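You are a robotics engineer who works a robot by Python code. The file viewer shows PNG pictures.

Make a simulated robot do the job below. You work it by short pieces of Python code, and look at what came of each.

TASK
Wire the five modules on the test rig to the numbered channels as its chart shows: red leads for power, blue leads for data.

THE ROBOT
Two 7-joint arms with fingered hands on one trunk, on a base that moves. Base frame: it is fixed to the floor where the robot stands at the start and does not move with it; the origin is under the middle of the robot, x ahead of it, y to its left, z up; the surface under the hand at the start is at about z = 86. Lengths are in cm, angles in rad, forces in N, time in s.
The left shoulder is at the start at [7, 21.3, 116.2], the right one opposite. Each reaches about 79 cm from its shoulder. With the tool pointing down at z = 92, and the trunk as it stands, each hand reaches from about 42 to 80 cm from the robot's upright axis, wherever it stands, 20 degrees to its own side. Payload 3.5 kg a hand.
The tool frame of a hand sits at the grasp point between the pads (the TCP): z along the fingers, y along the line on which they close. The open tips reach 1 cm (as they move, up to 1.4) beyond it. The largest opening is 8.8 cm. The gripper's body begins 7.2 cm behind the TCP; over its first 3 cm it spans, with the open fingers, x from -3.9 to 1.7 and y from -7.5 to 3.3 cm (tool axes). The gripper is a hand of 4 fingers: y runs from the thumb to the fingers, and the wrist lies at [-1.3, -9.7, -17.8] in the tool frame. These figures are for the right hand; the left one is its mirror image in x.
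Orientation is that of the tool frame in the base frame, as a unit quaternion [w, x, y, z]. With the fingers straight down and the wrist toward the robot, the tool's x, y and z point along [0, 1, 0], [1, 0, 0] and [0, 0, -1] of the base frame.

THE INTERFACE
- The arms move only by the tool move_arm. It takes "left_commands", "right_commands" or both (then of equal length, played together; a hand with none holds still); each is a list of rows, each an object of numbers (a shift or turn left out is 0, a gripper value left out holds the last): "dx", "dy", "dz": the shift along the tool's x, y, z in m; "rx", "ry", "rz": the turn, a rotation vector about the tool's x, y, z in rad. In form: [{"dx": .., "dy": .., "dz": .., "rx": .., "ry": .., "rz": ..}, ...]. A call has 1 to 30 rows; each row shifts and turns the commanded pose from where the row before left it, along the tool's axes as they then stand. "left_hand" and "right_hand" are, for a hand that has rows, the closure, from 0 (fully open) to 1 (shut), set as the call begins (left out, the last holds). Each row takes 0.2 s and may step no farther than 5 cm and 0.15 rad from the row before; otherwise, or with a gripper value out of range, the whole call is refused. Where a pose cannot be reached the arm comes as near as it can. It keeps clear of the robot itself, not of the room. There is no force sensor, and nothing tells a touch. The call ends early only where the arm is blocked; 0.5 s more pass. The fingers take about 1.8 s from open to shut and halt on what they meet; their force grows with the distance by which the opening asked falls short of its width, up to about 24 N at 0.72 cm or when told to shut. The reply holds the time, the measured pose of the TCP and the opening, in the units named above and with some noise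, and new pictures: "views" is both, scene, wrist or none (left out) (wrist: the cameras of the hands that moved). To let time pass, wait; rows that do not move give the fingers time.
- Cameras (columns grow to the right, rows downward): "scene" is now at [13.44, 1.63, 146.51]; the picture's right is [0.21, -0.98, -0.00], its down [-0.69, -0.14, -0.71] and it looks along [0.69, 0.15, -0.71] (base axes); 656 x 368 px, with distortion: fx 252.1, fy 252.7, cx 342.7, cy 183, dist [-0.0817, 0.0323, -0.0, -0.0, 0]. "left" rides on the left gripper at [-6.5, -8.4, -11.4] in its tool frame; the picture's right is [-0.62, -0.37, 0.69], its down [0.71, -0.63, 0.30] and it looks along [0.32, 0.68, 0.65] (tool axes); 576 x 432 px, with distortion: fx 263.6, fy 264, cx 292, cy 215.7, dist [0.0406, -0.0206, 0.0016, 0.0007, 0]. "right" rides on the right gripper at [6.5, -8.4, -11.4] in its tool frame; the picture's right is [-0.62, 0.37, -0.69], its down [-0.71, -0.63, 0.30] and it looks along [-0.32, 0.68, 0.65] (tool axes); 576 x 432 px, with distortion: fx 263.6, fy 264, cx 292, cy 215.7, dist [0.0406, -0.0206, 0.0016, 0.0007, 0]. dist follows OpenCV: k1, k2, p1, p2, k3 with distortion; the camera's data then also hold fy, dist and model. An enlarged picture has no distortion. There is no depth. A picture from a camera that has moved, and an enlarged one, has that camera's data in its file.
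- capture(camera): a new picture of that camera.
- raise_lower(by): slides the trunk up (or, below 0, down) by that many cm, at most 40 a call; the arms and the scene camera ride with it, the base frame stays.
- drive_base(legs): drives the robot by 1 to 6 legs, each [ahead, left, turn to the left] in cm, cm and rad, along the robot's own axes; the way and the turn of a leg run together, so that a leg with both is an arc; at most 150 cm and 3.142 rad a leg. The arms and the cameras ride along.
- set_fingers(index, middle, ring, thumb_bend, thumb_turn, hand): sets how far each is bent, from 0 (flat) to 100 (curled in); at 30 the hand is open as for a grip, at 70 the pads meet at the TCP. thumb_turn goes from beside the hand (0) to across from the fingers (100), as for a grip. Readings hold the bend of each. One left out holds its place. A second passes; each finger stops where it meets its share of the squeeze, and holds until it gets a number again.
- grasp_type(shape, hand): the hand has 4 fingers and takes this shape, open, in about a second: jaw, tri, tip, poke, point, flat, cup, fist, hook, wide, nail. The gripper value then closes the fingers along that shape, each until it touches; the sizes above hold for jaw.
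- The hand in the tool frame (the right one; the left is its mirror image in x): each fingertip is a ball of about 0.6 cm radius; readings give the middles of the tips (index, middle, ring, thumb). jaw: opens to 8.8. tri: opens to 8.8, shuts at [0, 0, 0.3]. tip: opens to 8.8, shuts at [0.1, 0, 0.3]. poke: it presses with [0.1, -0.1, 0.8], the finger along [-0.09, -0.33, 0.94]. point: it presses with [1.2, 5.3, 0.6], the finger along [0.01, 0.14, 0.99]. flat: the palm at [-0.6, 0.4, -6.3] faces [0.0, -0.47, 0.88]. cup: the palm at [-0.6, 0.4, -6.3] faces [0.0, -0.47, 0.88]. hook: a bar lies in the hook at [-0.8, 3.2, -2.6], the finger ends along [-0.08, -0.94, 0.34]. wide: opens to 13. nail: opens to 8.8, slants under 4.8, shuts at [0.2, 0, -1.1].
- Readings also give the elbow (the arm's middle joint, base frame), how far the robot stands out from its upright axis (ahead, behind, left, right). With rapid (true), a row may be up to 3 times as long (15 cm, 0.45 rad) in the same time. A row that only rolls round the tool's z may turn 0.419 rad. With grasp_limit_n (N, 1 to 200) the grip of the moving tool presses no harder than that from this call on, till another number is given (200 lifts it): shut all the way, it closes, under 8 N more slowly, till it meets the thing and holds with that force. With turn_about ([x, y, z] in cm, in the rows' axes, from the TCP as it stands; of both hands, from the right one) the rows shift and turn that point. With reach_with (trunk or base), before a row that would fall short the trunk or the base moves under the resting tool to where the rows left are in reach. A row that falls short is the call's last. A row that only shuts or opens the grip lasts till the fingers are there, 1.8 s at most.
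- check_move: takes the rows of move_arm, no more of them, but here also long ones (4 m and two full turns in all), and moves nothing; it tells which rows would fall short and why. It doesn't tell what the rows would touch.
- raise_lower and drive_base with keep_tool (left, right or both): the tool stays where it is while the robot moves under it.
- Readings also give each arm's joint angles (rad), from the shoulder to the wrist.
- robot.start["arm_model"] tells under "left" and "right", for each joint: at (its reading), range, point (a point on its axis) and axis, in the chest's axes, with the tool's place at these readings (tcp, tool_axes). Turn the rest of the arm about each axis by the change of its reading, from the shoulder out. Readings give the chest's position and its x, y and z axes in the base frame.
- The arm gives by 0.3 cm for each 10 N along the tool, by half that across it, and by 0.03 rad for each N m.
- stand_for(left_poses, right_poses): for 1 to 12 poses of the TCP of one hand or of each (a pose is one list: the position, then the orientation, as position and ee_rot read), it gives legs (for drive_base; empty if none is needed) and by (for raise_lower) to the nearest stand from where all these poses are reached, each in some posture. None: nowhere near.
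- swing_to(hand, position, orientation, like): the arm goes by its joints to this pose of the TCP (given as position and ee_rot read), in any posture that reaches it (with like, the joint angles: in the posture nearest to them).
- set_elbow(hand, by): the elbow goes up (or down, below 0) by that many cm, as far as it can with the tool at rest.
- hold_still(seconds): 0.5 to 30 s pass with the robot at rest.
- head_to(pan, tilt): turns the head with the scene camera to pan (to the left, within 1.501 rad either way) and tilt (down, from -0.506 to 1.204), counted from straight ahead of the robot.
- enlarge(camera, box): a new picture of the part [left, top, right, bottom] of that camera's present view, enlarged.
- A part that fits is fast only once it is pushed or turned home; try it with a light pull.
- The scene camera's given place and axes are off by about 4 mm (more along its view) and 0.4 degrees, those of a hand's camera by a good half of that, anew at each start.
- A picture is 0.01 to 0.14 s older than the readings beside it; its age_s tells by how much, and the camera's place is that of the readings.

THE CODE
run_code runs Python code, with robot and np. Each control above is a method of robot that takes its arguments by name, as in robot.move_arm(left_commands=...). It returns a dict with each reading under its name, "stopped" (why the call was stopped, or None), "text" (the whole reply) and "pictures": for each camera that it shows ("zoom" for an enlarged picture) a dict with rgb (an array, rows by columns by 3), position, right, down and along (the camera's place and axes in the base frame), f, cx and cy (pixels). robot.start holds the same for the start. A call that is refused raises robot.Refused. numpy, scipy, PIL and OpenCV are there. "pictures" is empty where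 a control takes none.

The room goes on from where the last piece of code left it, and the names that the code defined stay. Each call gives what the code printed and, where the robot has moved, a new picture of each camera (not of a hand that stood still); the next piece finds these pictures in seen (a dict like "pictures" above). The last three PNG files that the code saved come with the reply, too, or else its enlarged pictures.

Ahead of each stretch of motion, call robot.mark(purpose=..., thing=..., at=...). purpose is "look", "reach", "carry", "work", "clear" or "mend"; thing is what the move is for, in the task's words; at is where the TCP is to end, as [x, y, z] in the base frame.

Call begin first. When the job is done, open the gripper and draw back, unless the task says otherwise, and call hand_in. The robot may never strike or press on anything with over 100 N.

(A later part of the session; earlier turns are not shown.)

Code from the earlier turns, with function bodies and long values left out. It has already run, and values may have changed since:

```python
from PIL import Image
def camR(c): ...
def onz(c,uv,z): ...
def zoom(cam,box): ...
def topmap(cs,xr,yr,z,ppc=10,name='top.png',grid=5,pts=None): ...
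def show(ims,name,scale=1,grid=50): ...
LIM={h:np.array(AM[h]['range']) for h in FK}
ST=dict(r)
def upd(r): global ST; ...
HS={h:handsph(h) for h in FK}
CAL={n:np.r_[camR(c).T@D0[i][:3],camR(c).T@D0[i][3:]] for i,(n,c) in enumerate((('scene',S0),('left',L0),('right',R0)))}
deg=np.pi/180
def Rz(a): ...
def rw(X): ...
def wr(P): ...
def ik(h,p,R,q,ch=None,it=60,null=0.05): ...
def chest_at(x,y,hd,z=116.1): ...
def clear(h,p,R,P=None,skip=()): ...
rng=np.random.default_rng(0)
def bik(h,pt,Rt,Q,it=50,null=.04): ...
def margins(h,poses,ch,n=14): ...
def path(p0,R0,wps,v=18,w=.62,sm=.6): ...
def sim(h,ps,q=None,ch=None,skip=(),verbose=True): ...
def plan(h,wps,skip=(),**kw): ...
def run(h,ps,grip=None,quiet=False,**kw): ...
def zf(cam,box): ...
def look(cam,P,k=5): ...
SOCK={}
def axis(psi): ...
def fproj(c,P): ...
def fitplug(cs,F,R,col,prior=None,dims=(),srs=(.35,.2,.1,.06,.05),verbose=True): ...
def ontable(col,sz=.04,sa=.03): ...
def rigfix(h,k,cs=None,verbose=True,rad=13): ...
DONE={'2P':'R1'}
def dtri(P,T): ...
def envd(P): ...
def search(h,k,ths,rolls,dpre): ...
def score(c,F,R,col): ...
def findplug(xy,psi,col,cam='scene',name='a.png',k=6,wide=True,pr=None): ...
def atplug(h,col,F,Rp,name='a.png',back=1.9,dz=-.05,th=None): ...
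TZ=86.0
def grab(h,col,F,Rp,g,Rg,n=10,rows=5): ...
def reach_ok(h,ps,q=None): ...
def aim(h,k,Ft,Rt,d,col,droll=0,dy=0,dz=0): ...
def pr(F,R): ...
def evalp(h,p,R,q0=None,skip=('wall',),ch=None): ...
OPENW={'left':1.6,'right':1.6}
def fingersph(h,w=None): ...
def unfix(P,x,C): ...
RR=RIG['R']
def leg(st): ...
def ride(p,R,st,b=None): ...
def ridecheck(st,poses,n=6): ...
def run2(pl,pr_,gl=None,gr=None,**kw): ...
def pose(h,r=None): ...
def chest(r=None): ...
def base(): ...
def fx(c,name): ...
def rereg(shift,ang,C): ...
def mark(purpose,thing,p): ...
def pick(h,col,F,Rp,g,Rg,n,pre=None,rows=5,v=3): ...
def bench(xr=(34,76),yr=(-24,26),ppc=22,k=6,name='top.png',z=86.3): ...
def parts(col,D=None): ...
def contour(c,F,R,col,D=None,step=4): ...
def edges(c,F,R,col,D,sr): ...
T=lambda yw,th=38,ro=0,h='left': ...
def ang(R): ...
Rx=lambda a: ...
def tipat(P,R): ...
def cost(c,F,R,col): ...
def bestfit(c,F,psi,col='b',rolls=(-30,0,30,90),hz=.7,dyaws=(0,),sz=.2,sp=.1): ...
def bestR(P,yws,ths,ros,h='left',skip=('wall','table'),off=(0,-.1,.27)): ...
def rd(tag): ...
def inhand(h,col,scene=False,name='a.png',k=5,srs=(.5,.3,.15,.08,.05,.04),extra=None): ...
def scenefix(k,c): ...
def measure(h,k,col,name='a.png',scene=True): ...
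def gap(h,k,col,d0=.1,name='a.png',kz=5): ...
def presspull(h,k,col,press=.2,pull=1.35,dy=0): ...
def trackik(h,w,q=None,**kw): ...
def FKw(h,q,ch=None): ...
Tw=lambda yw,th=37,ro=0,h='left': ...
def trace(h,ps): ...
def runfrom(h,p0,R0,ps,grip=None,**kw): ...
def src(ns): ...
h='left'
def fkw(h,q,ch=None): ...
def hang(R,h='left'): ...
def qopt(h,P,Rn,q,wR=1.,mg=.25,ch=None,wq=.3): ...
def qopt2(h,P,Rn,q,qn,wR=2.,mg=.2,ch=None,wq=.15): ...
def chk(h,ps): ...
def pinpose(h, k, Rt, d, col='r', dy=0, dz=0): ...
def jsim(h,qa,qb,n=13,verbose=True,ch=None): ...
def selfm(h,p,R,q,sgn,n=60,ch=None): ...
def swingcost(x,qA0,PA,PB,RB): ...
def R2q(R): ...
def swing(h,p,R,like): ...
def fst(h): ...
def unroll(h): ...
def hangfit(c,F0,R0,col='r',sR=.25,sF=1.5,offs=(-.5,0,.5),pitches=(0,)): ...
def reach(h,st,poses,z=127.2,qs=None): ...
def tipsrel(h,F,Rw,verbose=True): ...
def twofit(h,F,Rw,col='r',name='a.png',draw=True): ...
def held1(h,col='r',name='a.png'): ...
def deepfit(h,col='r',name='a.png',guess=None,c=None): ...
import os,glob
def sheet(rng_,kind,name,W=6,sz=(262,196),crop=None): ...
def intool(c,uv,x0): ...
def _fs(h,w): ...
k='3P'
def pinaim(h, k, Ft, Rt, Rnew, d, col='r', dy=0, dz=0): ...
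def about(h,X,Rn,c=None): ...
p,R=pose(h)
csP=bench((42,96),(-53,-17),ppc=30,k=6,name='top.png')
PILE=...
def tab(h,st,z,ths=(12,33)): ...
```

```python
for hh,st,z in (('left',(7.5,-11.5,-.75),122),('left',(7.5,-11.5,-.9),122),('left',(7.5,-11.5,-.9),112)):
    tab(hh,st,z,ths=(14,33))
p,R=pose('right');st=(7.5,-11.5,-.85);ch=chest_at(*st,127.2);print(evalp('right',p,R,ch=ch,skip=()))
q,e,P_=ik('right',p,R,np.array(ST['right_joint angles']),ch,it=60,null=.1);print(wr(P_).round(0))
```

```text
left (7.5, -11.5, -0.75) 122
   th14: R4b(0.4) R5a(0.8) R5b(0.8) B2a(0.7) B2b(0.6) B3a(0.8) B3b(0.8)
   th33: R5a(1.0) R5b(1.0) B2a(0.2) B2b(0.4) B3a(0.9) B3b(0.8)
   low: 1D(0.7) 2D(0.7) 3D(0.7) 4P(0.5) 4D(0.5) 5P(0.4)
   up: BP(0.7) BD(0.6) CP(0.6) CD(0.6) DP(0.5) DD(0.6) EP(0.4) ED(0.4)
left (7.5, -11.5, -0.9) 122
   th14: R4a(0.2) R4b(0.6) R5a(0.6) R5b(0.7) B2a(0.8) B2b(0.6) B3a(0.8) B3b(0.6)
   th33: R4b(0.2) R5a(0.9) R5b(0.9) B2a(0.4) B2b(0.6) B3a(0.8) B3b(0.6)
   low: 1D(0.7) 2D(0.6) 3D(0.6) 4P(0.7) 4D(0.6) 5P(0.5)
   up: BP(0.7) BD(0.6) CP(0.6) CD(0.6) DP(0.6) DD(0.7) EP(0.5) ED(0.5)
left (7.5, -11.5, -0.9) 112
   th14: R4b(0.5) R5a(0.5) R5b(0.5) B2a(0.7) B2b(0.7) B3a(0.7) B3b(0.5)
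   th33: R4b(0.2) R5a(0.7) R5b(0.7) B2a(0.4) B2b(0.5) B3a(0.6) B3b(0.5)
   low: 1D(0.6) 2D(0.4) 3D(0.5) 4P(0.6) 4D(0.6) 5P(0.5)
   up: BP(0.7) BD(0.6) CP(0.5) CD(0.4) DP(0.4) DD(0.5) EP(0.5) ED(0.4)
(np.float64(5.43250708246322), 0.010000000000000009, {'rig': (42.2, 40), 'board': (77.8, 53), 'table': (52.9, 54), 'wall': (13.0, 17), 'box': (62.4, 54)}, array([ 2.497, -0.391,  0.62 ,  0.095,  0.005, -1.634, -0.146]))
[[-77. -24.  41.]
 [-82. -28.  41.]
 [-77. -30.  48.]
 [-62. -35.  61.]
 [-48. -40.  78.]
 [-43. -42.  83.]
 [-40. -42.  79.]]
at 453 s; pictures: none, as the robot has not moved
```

```python
def sols(h,P,R,ch,n=40):
    cp,cR=ch;lo,hi=LIM[h].T;Q,e,P_=bik(h,np.repeat([cR.T@(P-cp)],n,0),np.repeat([cR.T@R],n,0),lo+(hi-lo)*rng.uniform(.1,.9,(n,7)))
    m=np.minimum(Q-lo,hi-Q).min(1);o=[]
    for i in np.argsort(-m):
        if e[i]<.15 and m[i]>.05 and all(np.abs(Q[i]-a).max()>.9 for a in o): o.append(Q[i]);print('   ',Q[i].round(2),'m %.2f'%m[i],'elbow',(P_[i,3]@cR.T+cp).round(0))
    return o
for st in ((7.5,-11.5,-.9),(7.5,-12.5,-.65)):
    ch=chest_at(*st,122);print(st)
    for nm,P_,R_ in (('4P',rw(SOCK['4P']+[-2,0,0]),T(0,36)),('1D',rw(SOCK['1D']+[-2,0,0]),T(0,36)),('R4b',np.array([65,-22.7,86.5]),Tw(96,14)),('B2b',np.array([56,-24.8,86.5]),Tw(93,30)),('R5a',np.array([48.3,-27,86.5]),Tw(148,14)),('B3b',np.array([50,-43.5,86.5]),Tw(-133,30))):
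        print(' ',nm);sols('left',P_,R_,ch)
```

```text
(7.5, -11.5, -0.9)
  4P
    [ 1.98  0.35 -0.26  1.78  0.76 -0.07  2.27] m 0.71 elbow [ 54. -17. 130.]
  1D
    [ 2.2   0.91 -0.93  1.8   0.27  0.44  1.78] m 0.71 elbow [ 57.   1. 130.]
    [0.23 1.96 1.79 1.76 0.76 0.61 1.28] m 0.61 elbow [ 50.  15. 131.]
    [-0.64  0.45 -2.08  1.81 -0.09  1.4  -1.2 ] m 0.49 elbow [ 32.  17. 101.]
    [-0.31  0.42 -2.16  1.72 -1.06  1.28 -2.29] m 0.40 elbow [36. 10. 97.]
    [1.52 2.09 1.17 1.72 1.08 0.91 0.81] m 0.38 elbow [ 42.  23. 121.]
  R4b
    [ 1.69  0.51  0.04  0.92 -0.28 -1.42 -2.26] m 0.58 elbow [ 56. -15. 122.]
    [ 1.47  0.34  0.19  0.5   1.08 -1.66  2.81] m 0.19 elbow [ 53. -19. 116.]
  B2b
    [ 1.74  0.27  0.05  1.15 -0.04 -1.38 -2.19] m 0.62 elbow [ 53. -21. 124.]
    [ 1.62  0.28 -0.13  0.96 -0.97 -1.41 -1.44] m 0.50 elbow [ 53. -20. 121.]
    [ 1.5   0.14  0.22  0.71  1.34 -1.58  2.87] m 0.13 elbow [ 50. -24. 117.]
  R5a
    [ 1.32  1.17  1.41  1.86  0.78 -0.33 -2.03] m 0.66 elbow [ 58.   2. 118.]
    [ 1.99  0.35 -0.28  1.86 -0.78 -0.33 -1.41] m 0.66 elbow [ 54. -17. 131.]
    [ 1.93  0.97  0.48  1.89  0.23 -0.41 -1.82] m 0.62 elbow [ 58.  -3. 126.]
  B3b
    [ 0.97  0.93  1.72  1.88  0.42  0.6  -0.86] m 0.64 elbow [ 56.  -3. 111.]
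    [ 1.87  0.44  0.3   1.89 -0.22  0.56 -0.19] m 0.63 elbow [ 55. -17. 127.]
(7.5, -12.5, -0.65)
  4P
    [ 1.91  0.15 -0.03  1.57  0.9  -0.16  2.15] m 0.55 elbow [ 52. -13. 129.]
  1D
    [ 2.16  0.76 -0.54  1.76  0.53  0.39  1.73] m 0.75 elbow [ 54.   6. 131.]
    [0.68 1.66 1.95 1.67 1.19 0.84 1.05] m 0.27 elbow [ 45.  24. 123.]
    [1.58 1.67 1.15 1.66 1.24 0.9  0.98] m 0.22 elbow [ 44.  24. 121.]
    [-0.45  0.75 -2.36  1.75  0.63  1.48 -0.46] m 0.21 elbow [ 34.  22. 103.]
    [ 2.68  2.42  0.75  1.77  0.35  1.48 -0.7 ] m 0.14 elbow [ 33.  22. 102.]
    [ 2.74  2.44  0.53  1.75 -0.63  1.48 -1.51] m 0.13 elbow [ 34.  20. 101.]
    [-0.89  1.35 -2.48  1.64  1.32  1.02  0.85] m 0.08 elbow [ 42.  25. 117.]
    [ 0.32  0.27 -2.28  1.66 -1.25  0.91 -2.93] m 0.07 elbow [41.  2. 96.]
  R4b
    [ 1.36  0.16  0.24  0.23 -0.07 -1.79 -2.38] m 0.19 elbow [ 51. -13. 113.]
  B2b
    [ 1.56  0.    0.13  0.75 -0.16 -1.61 -2.05] m 0.39 elbow [ 50. -18. 119.]
  R5a
    [ 1.65  0.72  0.93  1.69  0.48 -0.48 -1.9 ] m 0.82 elbow [ 56.   0. 122.]
    [ 1.93  0.3   0.14  1.7  -0.43 -0.49 -1.44] m 0.71 elbow [ 53.  -9. 129.]
  B3b
    [ 1.06  0.59  1.67  1.67  0.5   0.53 -0.92] m 0.84 elbow [ 53.  -2. 110.]
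    [ 1.67  0.36  0.73  1.69  0.06  0.42 -0.36] m 0.76 elbow [ 54. -10. 123.]
at 453 s; pictures: none, as the robot has not moved
```

```python
print(LIM['right'].T)
for st,z in (((8,-6,.6),122),((8,-3,.7),122),((8,-8,.8),122),((8,-3,.45),122)):
    tab('right',st,z,ths=(14,33))
st=(8,-5,.7);ch=chest_at(*st,122);h='right'
for nm,P_,R_ in (('5P',rw(SOCK['5P']+[-2,0,0]),T(0,36,0,h)),('3D',rw(SOCK['3D']+[-2,0,0]),T(0,36,0,h)),('ED',rw(SOCK['ED']+[-2,0,0]),T(0,20,0,h)),('R4b',np.array([65,-22.7,86.5]),Tw(96,14,0,h)),('hi',np.array([60,-30,140.]),Tw(60,10,0,h)),('B2b',np.array([56,-24.8,86.5]),Tw(93,33,0,h)),('R5a',np.array([48.3,-27,86.5]),Tw(148,14,0,h)),('B3b',np.array([50,-43.5,86.5]),Tw(-133,30,0,h)),('B5a',np.array([89.2,-29.7,86.5]),Tw(42,33,0,h))):
    print(' ',nm);sols('right',P_,R_,ch)
```

```text
[[-1.152 -0.401 -2.566  0.035 -1.466 -2.007 -3.002]
 [ 2.967  2.566  2.566  2.513  1.466  2.007  3.002]]
right (8, -6, 0.6) 122
   th14: R4a(0.7) R4b(0.5) R5a(0.4) R5b(0.4) B2a(0.4) B2b(0.3) B3a(0.5) B3b(0.6) B5a(0.8) B5b(0.2)
   th33: R4a(0.7) R4b(0.7) R5a(0.7) R5b(0.7) B2a(0.5) B2b(0.4) B3a(0.6) B3b(0.6) B4b(0.2) B5a(1.0) B5b(0.7)
   low: 2D(0.3) 3D(0.3) 4P(0.4) 4D(0.5) 5P(0.5)
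   up: CD(0.2) DP(0.4) DD(0.4) EP(0.5) ED(0.6)
right (8, -3, 0.7) 122
   th14: R4a(0.7) R4b(0.6) R5a(0.6) R5b(0.5) B2a(0.4) B2b(0.3) B3a(0.6) B3b(0.4) B5a(0.8) B5b(0.3)
   th33: R4a(0.8) R4b(0.7) R5a(0.7) R5b(0.7) B2a(0.7) B2b(0.5) B3a(0.6) B3b(0.7) B4b(0.2) B5a(1.0) B5b(0.6)
   low: 2D(0.1) 3D(0.4) 4P(0.5) 4D(0.5) 5P(0.7)
   up: BD(0.1) CP(0.3) CD(0.4) DP(0.4) DD(0.6) EP(0.6) ED(0.6)
right (8, -8, 0.8) 122
   th14: R4a(0.6) R4b(0.5) R5a(0.4) R5b(0.5) B2a(0.4) B2b(0.2) B3a(0.4) B3b(0.4) B5a(1.0) B5b(0.7)
   th33: R4a(0.7) R4b(0.7) R5a(0.7) R5b(0.6) B2a(0.5) B2b(0.4) B3a(0.6) B3b(0.5) B4a(0.1) B4b(0.6) B5a(1.1) B5b(0.9)
   low: 2D(0.1) 3D(0.4) 4P(0.5) 4D(0.6) 5P(0.7)
   up: BP(0.1) BD(0.1) CP(0.3) CD(0.4) DP(0.5) DD(0.5) EP(0.6) ED(0.6)
right (8, -3, 0.45) 122
   th14: R4a(0.7) R4b(0.6) R5a(0.5) R5b(0.5) B2a(0.5) B2b(0.3) B3a(0.6) B3b(0.3) B5a(0.4)
   th33: R4a(0.8) R4b(0.8) R5a(0.8) R5b(0.7) B2a(0.6) B2b(0.5) B3a(0.5) B3b(0.7) B5a(0.8) B5b(0.2)
   low: 2D(0.2) 3D(0.1) 4P(0.3) 4D(0.4) 5P(0.5)
   up: BD(0.1) CP(0.1) DP(0.3) DD(0.4) EP(0.5) ED(0.6)
  5P
    [ 1.97  0.26 -0.11  1.72  0.81  0.1   2.05] m 0.66 elbow [ 53.  -5. 130.]
    [ 0.54  1.04  2.14  1.67 -1.1   1.92 -1.26] m 0.09 elbow [ 50. -28. 108.]
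  3D
    [ 1.8  -0.02  0.18  1.28  1.1  -0.26  1.98] m 0.36 elbow [ 49.   3. 126.]
  ED
    [ 2.34  0.22 -0.39  1.74  0.61 -0.33  1.6 ] m 0.63 elbow [ 49.  -8. 140.]
    [ 1.84 -0.24 -1.28  1.74 -0.56 -0.33  2.16] m 0.16 elbow [ 46.   5. 129.]
  R4b
    [ 2.22  0.89 -0.85  1.96 -0.82  0.42 -0.54] m 0.56 elbow [ 54. -25. 131.]
    [ 1.67  2.02  0.95  1.99  0.39  0.32 -1.18] m 0.53 elbow [ 37. -44. 119.]
    [-0.01  1.93  1.98  1.99 -0.26  0.3  -0.84] m 0.52 elbow [ 46. -37. 130.]
    [-0.65  0.69 -2.24  1.93  1.06  0.51 -1.53] m 0.32 elbow [ 31. -39. 104.]
    [ 0.67 -0.11 -1.54  1.99  0.02  1.71  2.17] m 0.30 elbow [41. -4. 99.]
  hi
    [ 2.88 -0.13 -1.81  1.55 -1.16 -0.83  0.75] m 0.09 elbow [ 32. -11. 151.]
  B2b
    [ 0.21  1.87  1.31  2.02 -0.88  0.06 -0.91] m 0.49 elbow [ 44. -40. 128.]
    [ 1.13  2.09  0.83  2.05 -0.36 -0.03 -1.08] m 0.46 elbow [ 35. -45. 126.]
    [-0.81  0.35 -2.    2.    1.11  0.13 -1.57] m 0.34 elbow [ 21. -38. 103.]
    [ 2.37  1.25 -1.17  1.99 -1.23  0.17 -0.8 ] m 0.23 elbow [ 50. -35. 126.]
  R5a
    [-0.2   1.99  1.59  2.02 -0.76 -0.35 -1.7 ] m 0.49 elbow [ 46. -37. 131.]
    [ 0.82  2.11  1.14  2.05 -0.04 -0.42 -1.92] m 0.45 elbow [ 36. -43. 130.]
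    [ 2.33  1.11 -1.25  1.99 -1.13 -0.26 -1.6 ] m 0.34 elbow [ 51. -32. 129.]
    [-1.05  0.59 -1.99  1.96  1.35 -0.18 -2.32] m 0.11 elbow [ 24. -43. 109.]
  B3b
    [ 1.78  1.03 -0.82  1.24 -0.75 -1.18 -2.3 ] m 0.70 elbow [ 54. -28. 123.]
    [ 1.85  1.27 -0.08  1.09  1.18 -1.11  2.64] m 0.29 elbow [ 52. -32. 122.]
  B5a
    [ 1.78  1.04 -0.03  1.03  0.01  0.19  0.63] m 1.00 elbow [ 55. -26. 122.]
    [1.39 1.33 0.98 1.02 0.27 0.25 0.01] m 0.98 elbow [ 52. -32. 119.]
    [ 1.43  0.55 -0.94  1.   -0.39  0.37  1.73] m 0.95 elbow [ 56. -15. 117.]
    [ 0.4   0.52 -2.26  1.03  0.07  0.85 -2.32] m 0.31 elbow [ 46. -22. 100.]
at 453 s; pictures: none, as the robot has not moved
```

```python
h='left';p,R=pose(h);OPENW[h]=2.6;pk=np.array([47,8,121.])
mark('clear','red plug in channel 3 POWER',pk)
W_=[(p+RR@[-.6,0,3],R,8),(rw([-10,3,15]),T(0,25)),(pk,Tw(5,15))]
ps=plan(h,W_,v=24,w=.62);trace(h,ps);run(h,[(p,R)]*2+ps,grip=.70)
st=(8,-8,.8);ridecheck(st,{'left':pose('left'),'right':pose('right')})
r=upd(robot.head_to(pan=.3,tilt=1.2));show([r['pictures']['scene']],'a.png',scale=2,grid=0)
```

```text
sim rows 13 err 4.88 margin 0.01 q [ 2.96  0.49  0.58  2.5   1.46 -0.73  1.76] elbow [ 35.  12. 153.] {'rig': (0.7, 36, 0), 'board': (13.3, 42, 5), 'table': (4.3, 46, 0), 'wall': (46.0, 49, 0), 'box': (2.9, 32, 0)}
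check: left hand would fall short: row 11, 12 (row 11: joint 4 at its end (1 is at the shoulder); short by 3.7 cm and 0.017 rad; no clear posture reaches the last pose from here; it does with the base -7.1 cm ahead and 7.1 to the left; it does with the tool turned by [0.157, 0.192, 0.052] rad about the base axes; with reach_with the robot looks for a place from which the rows are in reach)
left fingertips at the last pose, as now bent (base frame): [[46.8, 8.5, 122.1], [45.0, 7.5, 125.3], [43.5, 7.1, 125.5], [46.9, 7.2, 122.2]]
0.52/4 0.51/4 0.50/4 0.48/4 0.44/4 0.42/4 0.35/3 0.22/3 0.10/3 0.01/3 0.01/0 0.01/0 0.01/0
STOP None
time: 457.6
left_position: [51.05, 7.85, 117.0]
left_ee_rot: [0.146, -0.045, 0.988, 0.01]
left_opening: 2.63
left_shape: nail
left_bend: [69.0, 93.0, 95.0, 50.0, 100.0]
left_fingertips: [[-0.19, 1.96, -1.04], [0.69, -0.24, -3.99], [2.07, -0.66, -4.59], [-0.26, -2.04, -1.21]]
left_joint angles: [2.964, 0.274, 0.286, 2.515, 1.168, -0.504, 1.838]
left_elbow: [33.41, 6.33, 154.85]
left hand out of reach, approached as far as the arm can: row 13 (row 13: joint 1, 4 at its end (1 is at the shoulder); short by 3.2 cm and 0.017 rad)
right_position: [50.93, -41.37, 153.49]
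right_ee_rot: [0.0, 0.727, 0.687, -0.002]
right_opening: 8.54
right_shape: tip
right_bend: [31.0, 93.0, 95.0, 33.0, 97.0]
right_fingertips: [[0.0, 4.82, 0.16], [-0.79, -0.3, -3.98], [-2.14, -0.5, -4.66], [-0.02, -5.05, 0.11]]
right_joint angles: [2.735, -0.007, 0.208, 0.578, -0.723, -1.515, 0.541]
right_elbow: [19.18, -40.72, 153.04]
left joints allow a turn about the tool's z of: [0.0, -1.396]
trunk travel left (down, up): [-83.5, 0.5]
robot x, y, heading: [8.17, -13.5, -0.416]
stands out: [55.9, 26.5, 41.3, 26.6]
chest position: [8.56, -13.47, 127.2]
chest axes: [[0.9144, -0.4049, -0.0029], [0.4049, 0.9144, -0.0005], [0.0028, -0.0007, 1.0]]
head pan, tilt: [0.3, 0.848]
t 457.6 left [ 51.05   7.85 117.  ] err [ 4.05 -0.15 -4.  ] [-0.4 -1.8 -0.2] open 2.63 q [ 2.96  0.27  0.29  2.52  1.17 -0.5   1.84] chest z 127.2
left ends [  2.9  39.6 117. ] [-69.1  41.   30.9] {'rig': (25.8, 40, np.float64(0.0)), 'board': (20.1, 41, np.float64(0.0)), 'table': (31.4, 40, np.float64(0.0)), 'wall': (49.5, 49, np.float64(0.0)), 'box': (23.8, 43, np.float64(0.0))}
right ends [ 49.   22.4 153.5] [-25.   19.2  67.4] {'rig': (28.9, 46, np.float64(0.6)), 'board': (43.5, 40, np.float64(1.0)), 'table': (48.0, 54, np.float64(1.0)), 'wall': (10.9, 49, np.float64(0.0)), 'box': (44.4, 54, np.float64(1.0))}
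at 459 s; pictures: scene, left, a.png
```

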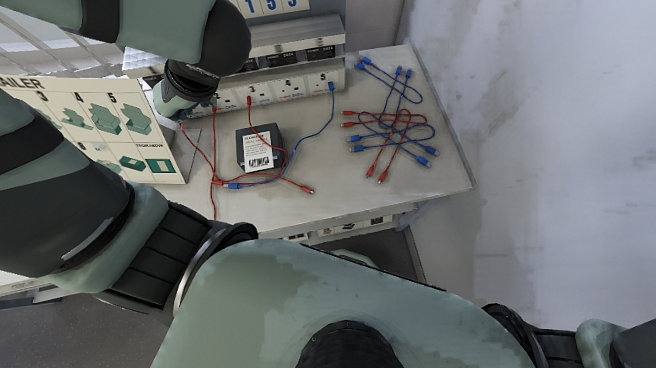

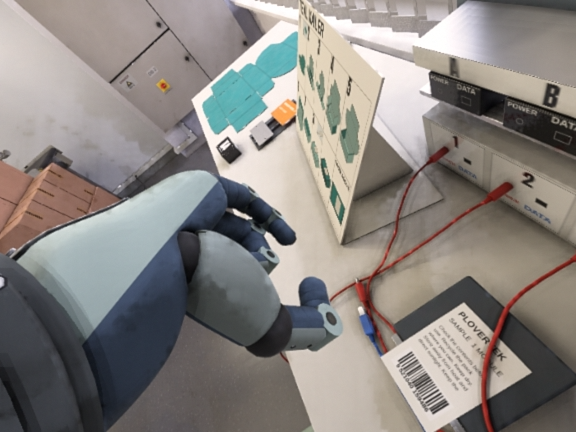

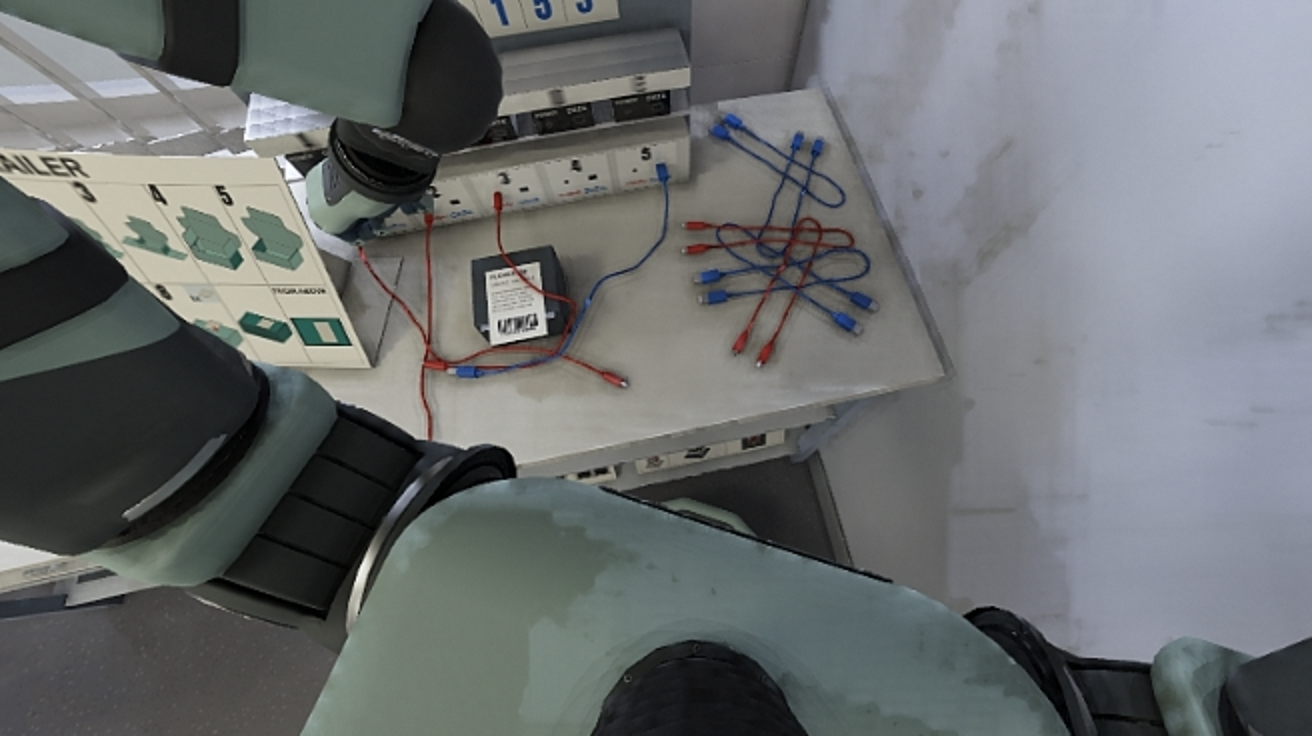

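```python
c=fx(r['pictures']['scene'],'scene');cz=zf('scene',[270,190,460,297]);show([cz],'a.png',scale=2,grid=50)
b=base()
for uv in ((332,252),(345,249),(368,258),(377,267)):
    print(uv,[(Rz(-b[2])@(onz(c,uv,z)-[b[0],b[1],0]))[:2].round(0).tolist() for z in (15,25,35)])
for uv in ((320,237),(390,223),(397,231),(425,283)):
    print(uv,[wr(onz(c,uv,z))[:2].round(0).tolist() for z in (0,20,40,60)])
```

```text
(332, 252) [[23.0, 12.0], [22.0, 11.0], [21.0, 11.0]]
(345, 249) [[27.0, 6.0], [26.0, 5.0], [24.0, 5.0]]
(368, 258) [[26.0, -7.0], [25.0, -7.0], [24.0, -6.0]]
(377, 267) [[23.0, -13.0], [22.0, -12.0], [21.0, -11.0]]
(320, 237) [[-31.0, -8.0], [-35.0, -9.0], [-38.0, -10.0], [-42.0, -11.0]]
(390, 223) [[-32.0, -52.0], [-35.0, -47.0], [-39.0, -42.0], [-42.0, -38.0]]
(397, 231) [[-38.0, -55.0], [-40.0, -50.0], [-43.0, -45.0], [-46.0, -39.0]]
(425, 283) [[-70.0, -62.0], [-69.0, -56.0], [-67.0, -50.0], [-66.0, -44.0]]
at 459 s; pictures: a.png
```

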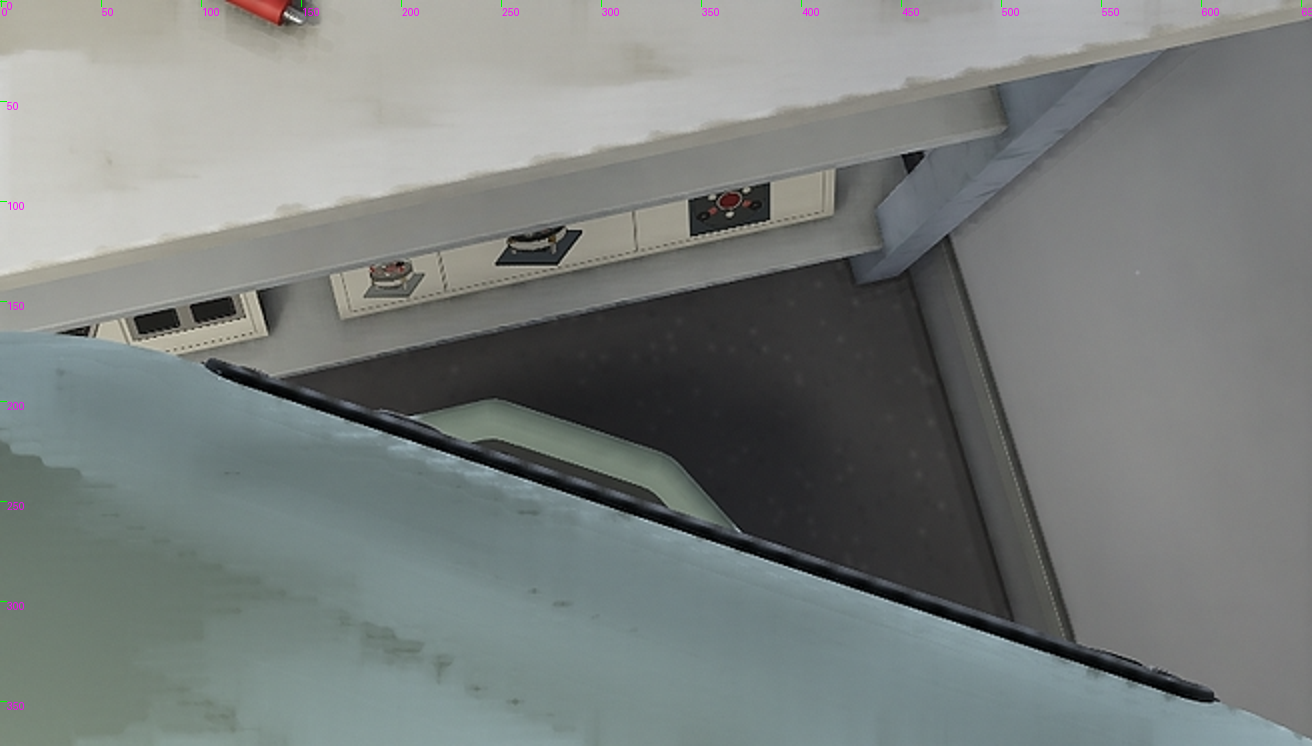

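```python
mark('reach','red lead on top of the pile',[65,-22.7,87])
r=upd(robot.drive_base(legs=[leg(st)]));print(r['stopped'],base(),r['time'])
upd(robot.raise_lower(by=-4));r=upd(robot.head_to(pan=-1.0,tilt=.88));print(ST['text'])
show([r['pictures']['scene']],'a.png',scale=2,grid=0)
```

```text
None [ 8.02  -7.87   0.806] 462.2
time: 465.2
left_position: [2.59, 39.56, 112.91]
left_ee_rot: [0.113, -0.604, 0.783, 0.092]
left_opening: 2.63
left_shape: nail
left_bend: [69.0, 93.0, 95.0, 50.0, 100.0]
left_fingertips: [[-0.19, 1.96, -1.04], [0.69, -0.24, -3.99], [2.07, -0.66, -4.59], [-0.26, -2.04, -1.21]]
left_joint angles: [2.964, 0.276, 0.286, 2.515, 1.169, -0.504, 1.838]
left_elbow: [-2.37, 22.59, 150.93]
right_position: [48.93, 22.65, 149.41]
right_ee_rot: [0.001, 0.201, 0.98, -0.002]
right_opening: 8.54
right_shape: tip
right_bend: [31.0, 93.0, 95.0, 33.0, 97.0]
right_fingertips: [[0.0, 4.82, 0.16], [-0.79, -0.3, -3.98], [-2.14, -0.5, -4.66], [-0.02, -5.05, 0.11]]
right_joint angles: [2.737, -0.007, 0.209, 0.578, -0.721, -1.517, 0.539]
right_elbow: [37.61, -6.8, 149.07]
trunk travel left (down, up): [-79.5, 4.5]
robot x, y, heading: [8.03, -7.87, 0.806]
stands out: [55.7, 26.5, 41.3, 26.6]
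chest position: [8.15, -7.61, 123.15]
chest axes: [[0.6927, 0.7212, -0.0024], [-0.7212, 0.6927, -0.0004], [0.0013, 0.002, 1.0]]
head pan, tilt: [-1.0, 0.88]
at 465 s; pictures: scene, right, left, a.png
```

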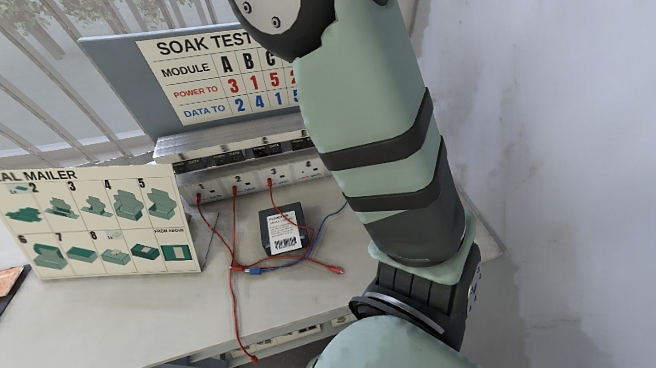

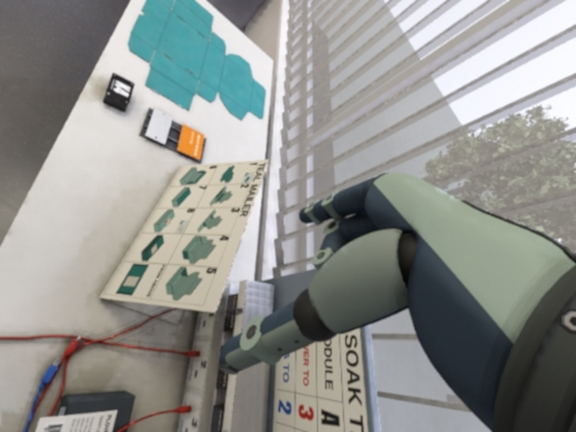

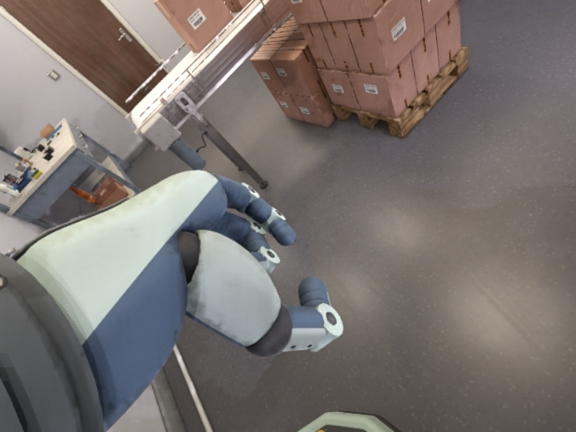

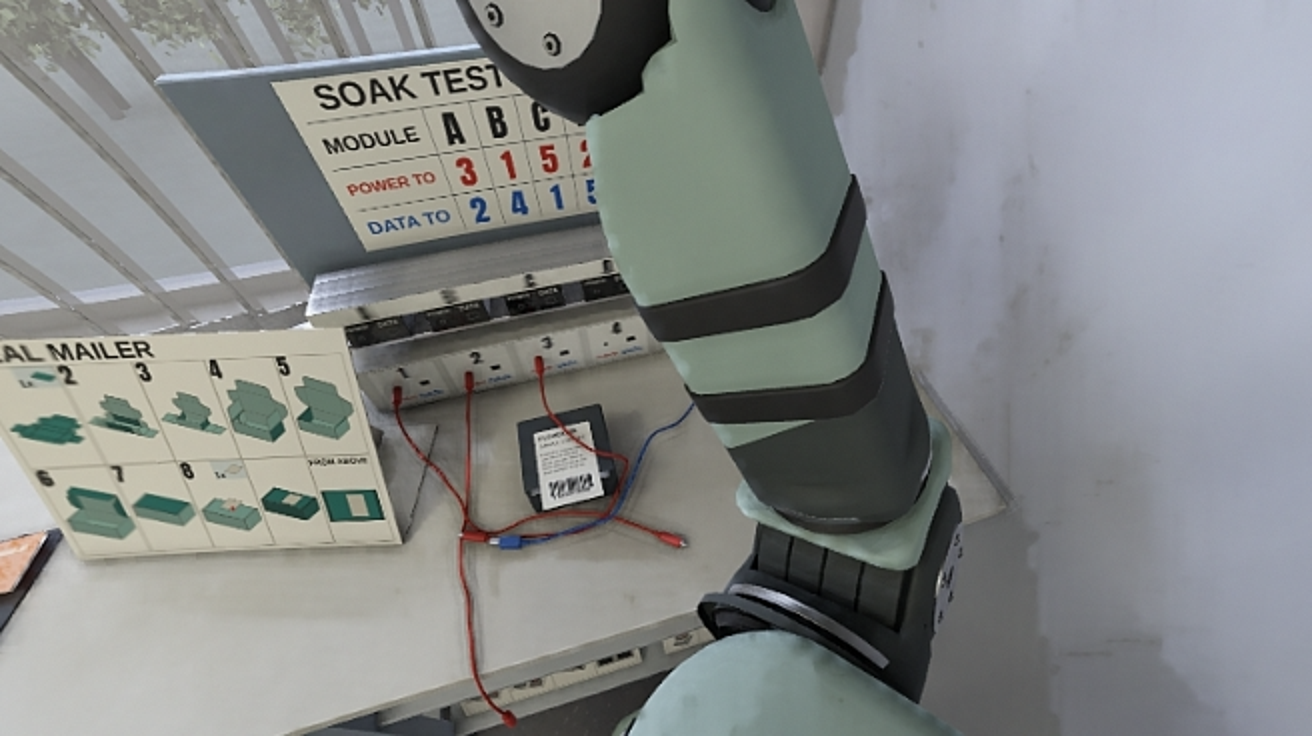

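```python
h='right';print(CAL)
c0=look('scene',[rw(SOCK['2D'])],5);print(scenefix('2D',c0)[1])
def plan2(h,wps,**kw):
    p,R=pose(h);ps=path(p,R,wps,**{k_:v for k_,v in kw.items() if k_ in('v','w','sm')});sim(h,ps,skip=kw.get('skip',()));t=chk(h,ps);print('check:',t);plan2.ok=t.startswith('every');return ps
OPENW[h]=3
W_=[(np.array([56,5,135.]),Tw(125,8,0,h)),(np.array([62,-15,115.]),Tw(96,12,0,h)),(np.array([64,-21,102.]),Tw(90,14,0,h))]
ps=plan2(h,W_,v=24);trace(h,ps)
```

```text
{'scene': array([-0.514, -0.198,  0.564,  0.003,  0.001, -0.008]), 'left': array([-0.216,  0.068,  0.177,  0.   ,  0.003,  0.002]), 'right': array([-0.279, -0.1  , -0.108, -0.003, -0.003, -0.001])}
(21, array([-0.  , -0.02]), array([0.08, 0.03]))
sim rows 18 err 3.19 margin 0.01 q [ 2.44  0.4  -1.33  2.33 -1.03  0.33 -0.31] elbow [ 50. -15. 143.] {'rig': (10.3, 41, 16), 'board': (29.7, 40, 6), 'table': (16.1, 43, 17), 'wall': (25.7, 49, 17), 'box': (20.9, 43, 16)}
check: right hand would fall short: row 7, 8, 9, 10, 11, 12, 13 (row 7: joint 1, 5 at its end (1 is at the shoulder); short by 1.7 cm and 0.035 rad; another posture of the arm r
0.23/0 0.15/0 0.03/0 0.01/0 0.01/0 0.01/0 0.01/0 0.01/0 0.01/0 0.01/1 0.04/1 0.14/1 0.12/3 0.10/3 0.11/3 0.15/3 0.18/3 0.18/3
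at 465 s; pictures: scene, 1388_zoom.png
```

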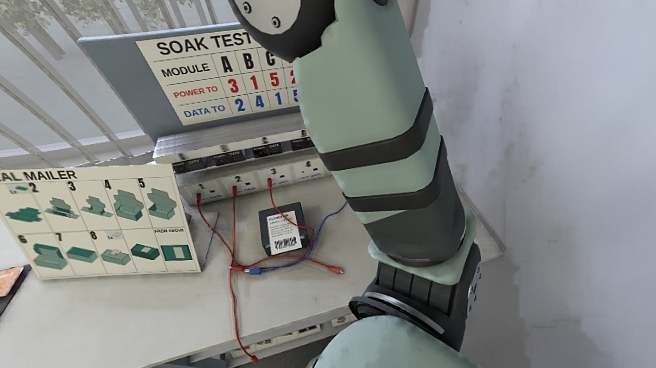

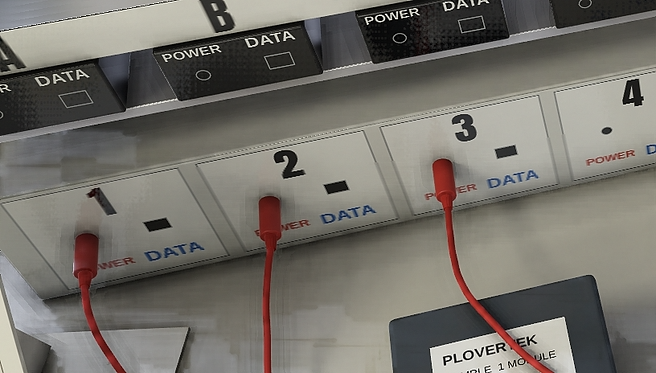

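```python
q0=np.array(ST['right_joint angles']);Ph=np.array([63.5,-21.5,99.]);Rh_=Tw(92,14,0,h)
for qs in ([2.1,1.2,-.5,2.1,-.6,.3,-.7],[1.6,1.9,.6,2.1,.2,.3,-1.1],[2.3,.8,-1,2.1,-.9,.4,-.5]):
    q,e,P_=ik(h,Ph,Rh_,np.array(qs),it=60,null=.02);print(q.round(2),'e %.2f'%e,P_[3].round(0),clear(h,Ph,Rh_,P_));jsim(h,q0,q)
```

```text
[ 2.53  0.56 -1.26  2.31 -0.92  0.37 -0.44] e 0.00 [ 51. -20. 142.] {'rig': (10.8, 41), 'board': (41.9, 36), 'table': (13.1, 43), 'wall': (24.4, 49), 'box': (20.3, 43)}
[[49.0, 22.0, 150.0], [53.0, 22.0, 145.0], [58.0, 21.0, 141.0], [62.0, 20.0, 136.0], [65.0, 17.0, 131.0], [68.0, 14.0, 126.0], [70.0, 10.0, 121.0], [71.0, 5.0, 116.0], [71.0, 0.0, 112.0], [71.0, -5.0, 107.0], [69.0, -11.0, 104.0], [67.0, -16.0, 101.0], [64.0, -21.0, 99.0]] {'rig': (1.9, 46, np.float64(0.75)), 'board': (16.8, 40, np.float64(0.42)), 'table': (13.1, 43, np.float64(1.0)), 'wall': (24.4, 49, np.float64(1.0)), 'box': (15.1, 43, np.float64(0.83))}
[ 1.43  2.22  1.55  2.31  0.8   0.36 -0.75] e 0.00 [ 36. -46. 125.] {'rig': (10.8, 41), 'board': (41.9, 36), 'table': (13.1, 43), 'wall': (8.4, 53), 'box': (20.3, 43)}
[[49.0, 22.0, 150.0], [53.0, 24.0, 145.0], [58.0, 25.0, 140.0], [61.0, 24.0, 135.0], [65.0, 23.0, 129.0], [67.0, 21.0, 124.0], [69.0, 18.0, 118.0], [70.0, 13.0, 113.0], [70.0, 8.0, 108.0], [70.0, 2.0, 104.0], [68.0, -5.0, 101.0], [66.0, -13.0, 99.0], [63.0, -22.0, 99.0]] {'rig': (0.6, 41, np.float64(0.67)), 'board': (10.3, 40, np.float64(0.5)), 'table': (13.1, 46, np.float64(0.92)), 'wall': (8.4, 53, np.float64(1.0)), 'box': (9.6, 43, np.float64(0.83))}
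[ 2.47  0.54 -1.27  2.31 -0.98  0.38 -0.43] e 0.00 [ 51. -19. 141.] {'rig': (10.8, 41), 'board': (41.9, 36), 'table': (13.1, 43), 'wall': (24.4, 49), 'box': (20.3, 43)}
[[49.0, 22.0, 150.0], [53.0, 22.0, 145.0], [58.0, 22.0, 140.0], [62.0, 20.0, 135.0], [65.0, 17.0, 130.0], [68.0, 14.0, 125.0], [70.0, 10.0, 120.0], [71.0, 5.0, 115.0], [71.0, 1.0, 111.0], [70.0, -5.0, 107.0], [69.0, -10.0, 103.0], [67.0, -16.0, 101.0], [64.0, -21.0, 99.0]] {'rig': (2.3, 46, np.float64(0.75)), 'board': (15.7, 40, np.float64(0.42)), 'table': (13.1, 43, np.float64(1.0)), 'wall': (24.4, 49, np.float64(1.0)), 'box': (14.5, 43, np.float64(0.83))}
at 465 s; pictures: none, as the robot has not moved
```

```python
q1,e,P_=ik(h,Ph,Rh_,np.array([2.1,1.2,-.5,2.1,-.6,.3,-.7]),it=60,null=.02);W_=[]
for t,dx in ((.2,1),(.4,2.5),(.6,3.5),(.8,3),(1,0)):
    pp,R_=fkw(h,q0+(q1-q0)*t);W_.append((pp-[dx,0,0],R_));print(pp.round(0),hang(R_,h))
ps=plan2(h,W_,v=24);trace(h,ps)
```

```text
[ 59.  21. 139.] yaw 156 th 6 roll -2
[ 68.  14. 127.] yaw 150 th 15 roll -1
[ 71.   4. 115.] yaw 136 th 21 roll 1
[ 70.  -8. 105.] yaw 116 th 22 roll 1
[ 64. -21.  99.] yaw 92 th 14 roll 0
sim rows 20 err 0.00 margin 0.21 q [ 2.43  0.53 -1.27  2.3  -1.03  0.38 -0.42] elbow [ 52. -18. 141.] {'rig': (5.6, 46, 13), 'board': (16.0, 40, 8), 'table': (13.1, 43, 19), 'wall': (24.4, 49, 19), 'box': (14.7, 43, 14)}
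check: every row is in reach
0.25/0 0.24/0 0.25/0 0.27/0 0.28/0 0.28/0 0.29/0 0.30/0 0.31/0 0.33/0 0.35/0 0.37/0 0.39/0 0.41/0 0.39/3 0.32/3 0.26/3 0.22/3 0.21/3 0.21/3
at 465 s; pictures: scene
```

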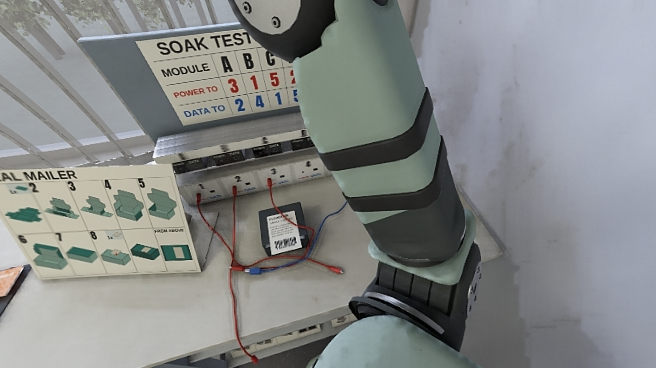

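```python
upd(robot.grasp_type(shape='nail',hand='right'));run(h,ps,grip=.72,grasp_limit_n=7);fst(h)
cF2=zf('right',[576-385,190,576-215,335])
I=np.ascontiguousarray(cF2['rgb'][:,::-1]);old=np.array(Image.open(sorted(glob.glob('pics/12[4-6]*_zoom.png'))[0]).convert('RGB'))
show([I],'a.png',scale=1.2,grid=0)
```

```text
t 470.9 right [ 63.61 -21.61  98.88] err [ 0.11 -0.11 -0.12] [-0.1 -0.1 -0.2] open 2.52 q [ 2.58  0.57 -1.25  2.32 -0.87  0.37 -0.46] chest z 123.22
 open 2.52 tips [[0.16, 1.79, -1.02], [0.05, -1.86, -1.2]] dist 3.66 bend [70.0, 93.0, 95.0, 50.0, 100.0] t 470.9
at 471 s; pictures: scene, right, a.png
```

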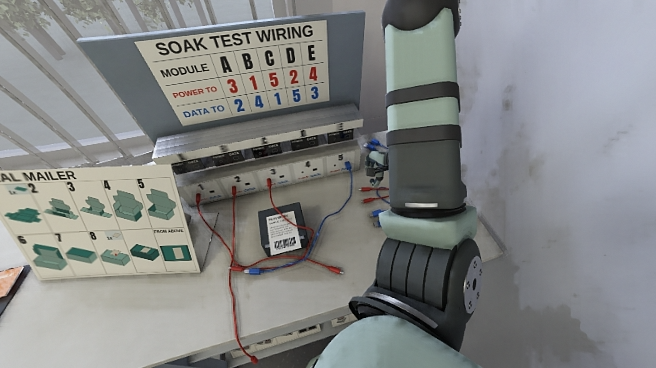

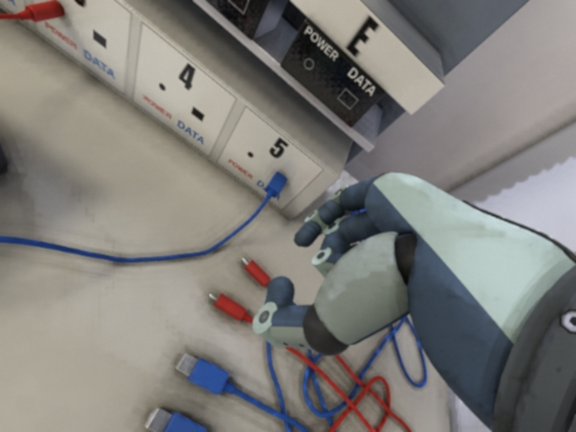

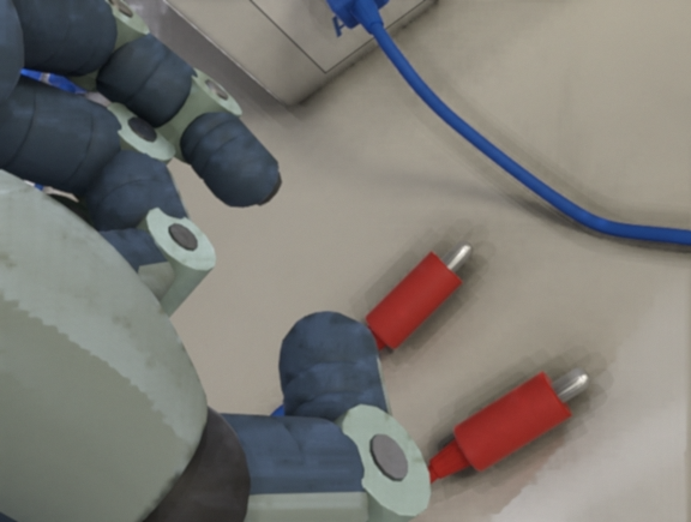

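```python
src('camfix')
csR=[zoom('right',b) for b in ([100,40,260,160],[200,100,360,220],[260,0,420,120],[0,0,160,120])]
ap,x=rigfix('right','4D',cs=csR,rad=16);p,R=pose(h);print('tool-frame shift',R.T@x[:3],'rot',R.T@x[3:]/deg)
for nm in ('R4a','R4b'):
    xy=PILE[nm];psi=xy[2]*deg;F0=np.array([xy[0],xy[1],TZ+.65])+axis(psi)*1.3
    Fs,Rs_,_=fitplug([min(csP,key=lambda c:np.linalg.norm(fproj(c,[F0])[0]-[328,184]))],F0,Rz(psi),'r',prior=ontable('r',.04,.05),srs=(.5,.25,.15,.08,.05),verbose=False)
    cC=look(h,[F0-axis(psi)*1.3],6);Fr_,Rr_,_=fitplug([cC],Fs,Rs_,'r',prior=ontable('r',.04,.05),srs=(.5,.25,.15,.08,.05),verbose=False)
    Fr2,Rr2,_=fitplug([ap(cC['raw'] if 'raw' in cC else cC)],Fs,Rs_,'r',prior=ontable('r',.04,.05),srs=(.5,.25,.15,.08,.05),verbose=False)
    print(nm,'scene',Fs.round(2),ang(Rs_),'| right',Fr_.round(2),ang(Rr_),'| rigfixed',Fr2.round(2))
F_a,R_a=Fr_,Rr_
```

```text
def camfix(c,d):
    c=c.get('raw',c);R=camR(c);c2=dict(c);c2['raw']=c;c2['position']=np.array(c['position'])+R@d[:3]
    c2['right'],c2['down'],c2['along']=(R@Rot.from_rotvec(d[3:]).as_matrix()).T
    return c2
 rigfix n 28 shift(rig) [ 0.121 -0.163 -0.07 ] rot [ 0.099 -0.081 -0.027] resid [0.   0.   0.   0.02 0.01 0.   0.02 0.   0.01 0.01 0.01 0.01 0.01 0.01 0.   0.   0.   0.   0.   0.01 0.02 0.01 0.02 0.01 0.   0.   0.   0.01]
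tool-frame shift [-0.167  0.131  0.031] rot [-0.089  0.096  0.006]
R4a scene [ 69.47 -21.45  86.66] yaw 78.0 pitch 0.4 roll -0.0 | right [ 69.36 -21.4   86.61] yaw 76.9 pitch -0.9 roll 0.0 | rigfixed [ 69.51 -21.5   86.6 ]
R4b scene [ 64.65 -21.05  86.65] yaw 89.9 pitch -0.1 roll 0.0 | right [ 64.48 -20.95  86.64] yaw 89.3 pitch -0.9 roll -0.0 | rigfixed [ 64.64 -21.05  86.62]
at 471 s; pictures: 1400_zoom.png, 1402_zoom.png, 1404_zoom.png
```

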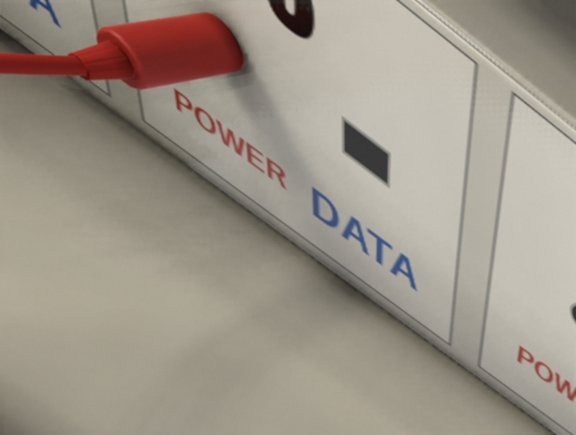

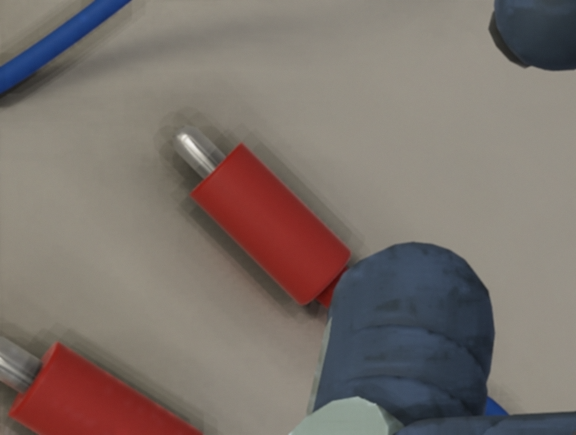

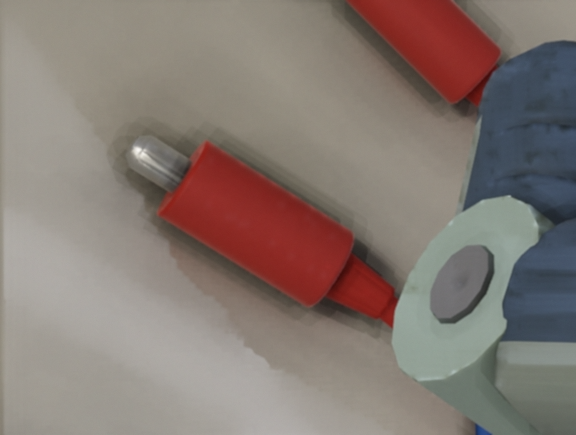

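```python
def feat():
    c=zf('right',[576-385,190,576-215,335]);m=lambda u,v:(575-u/1.2,v/1.2)
    print('thumb IP',intool(c,m(389,457),.68),'index DIP',intool(c,m(216,87),.75),'middle DIP',intool(c,m(182,236),-.1))
p,R=pose(h);feat()
Rc=camR(fx(csR[0],'right'));CAL['right']=CAL['right']+np.r_[Rc.T@x[:3],Rc.T@x[3:]]*.85;print(CAL['right']);feat()
print('left had thumb IP (-3.99,-2.26) with tip (-1.95,-1.06); index DIP (3.12,-1.76) with tip (1.77,-1.14); right tips',np.array(ST['right_fingertips'])[[3,0]].tolist())
_,x2=rigfix('right','4D',cs=csR,rad=16)
```

```text
thumb IP [ 0.68 -3.74 -1.38] index DIP [ 0.75  3.59 -1.14] middle DIP [-0.1   0.39 -2.53]
[-0.167 -0.061  0.032 -0.002 -0.003  0.001]
thumb IP [ 0.68 -3.71 -1.56] index DIP [ 0.75  3.47 -1.33] middle DIP [-0.1   0.34 -2.67]
left had thumb IP (-3.99,-2.26) with tip (-1.95,-1.06); index DIP (3.12,-1.76) with tip (1.77,-1.14); right tips [[0.05, -1.86, -1.2], [0.16, 1.79, -1.02]]
 rigfix n 28 shift(rig) [ 0.019 -0.027 -0.013] rot [ 0.018 -0.014  0.   ] resid [0.   0.   0.   0.02 0.01 0.   0.02 0.   0.01 0.01 0.01 0.01 0.01 0.01 0.   0.   0.   0.   0.   0.01 0.02 0.01 0.02 0.01 0.   0.   0.   0.01]
at 471 s; pictures: 1405_zoom.png, 1406_zoom.png
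```

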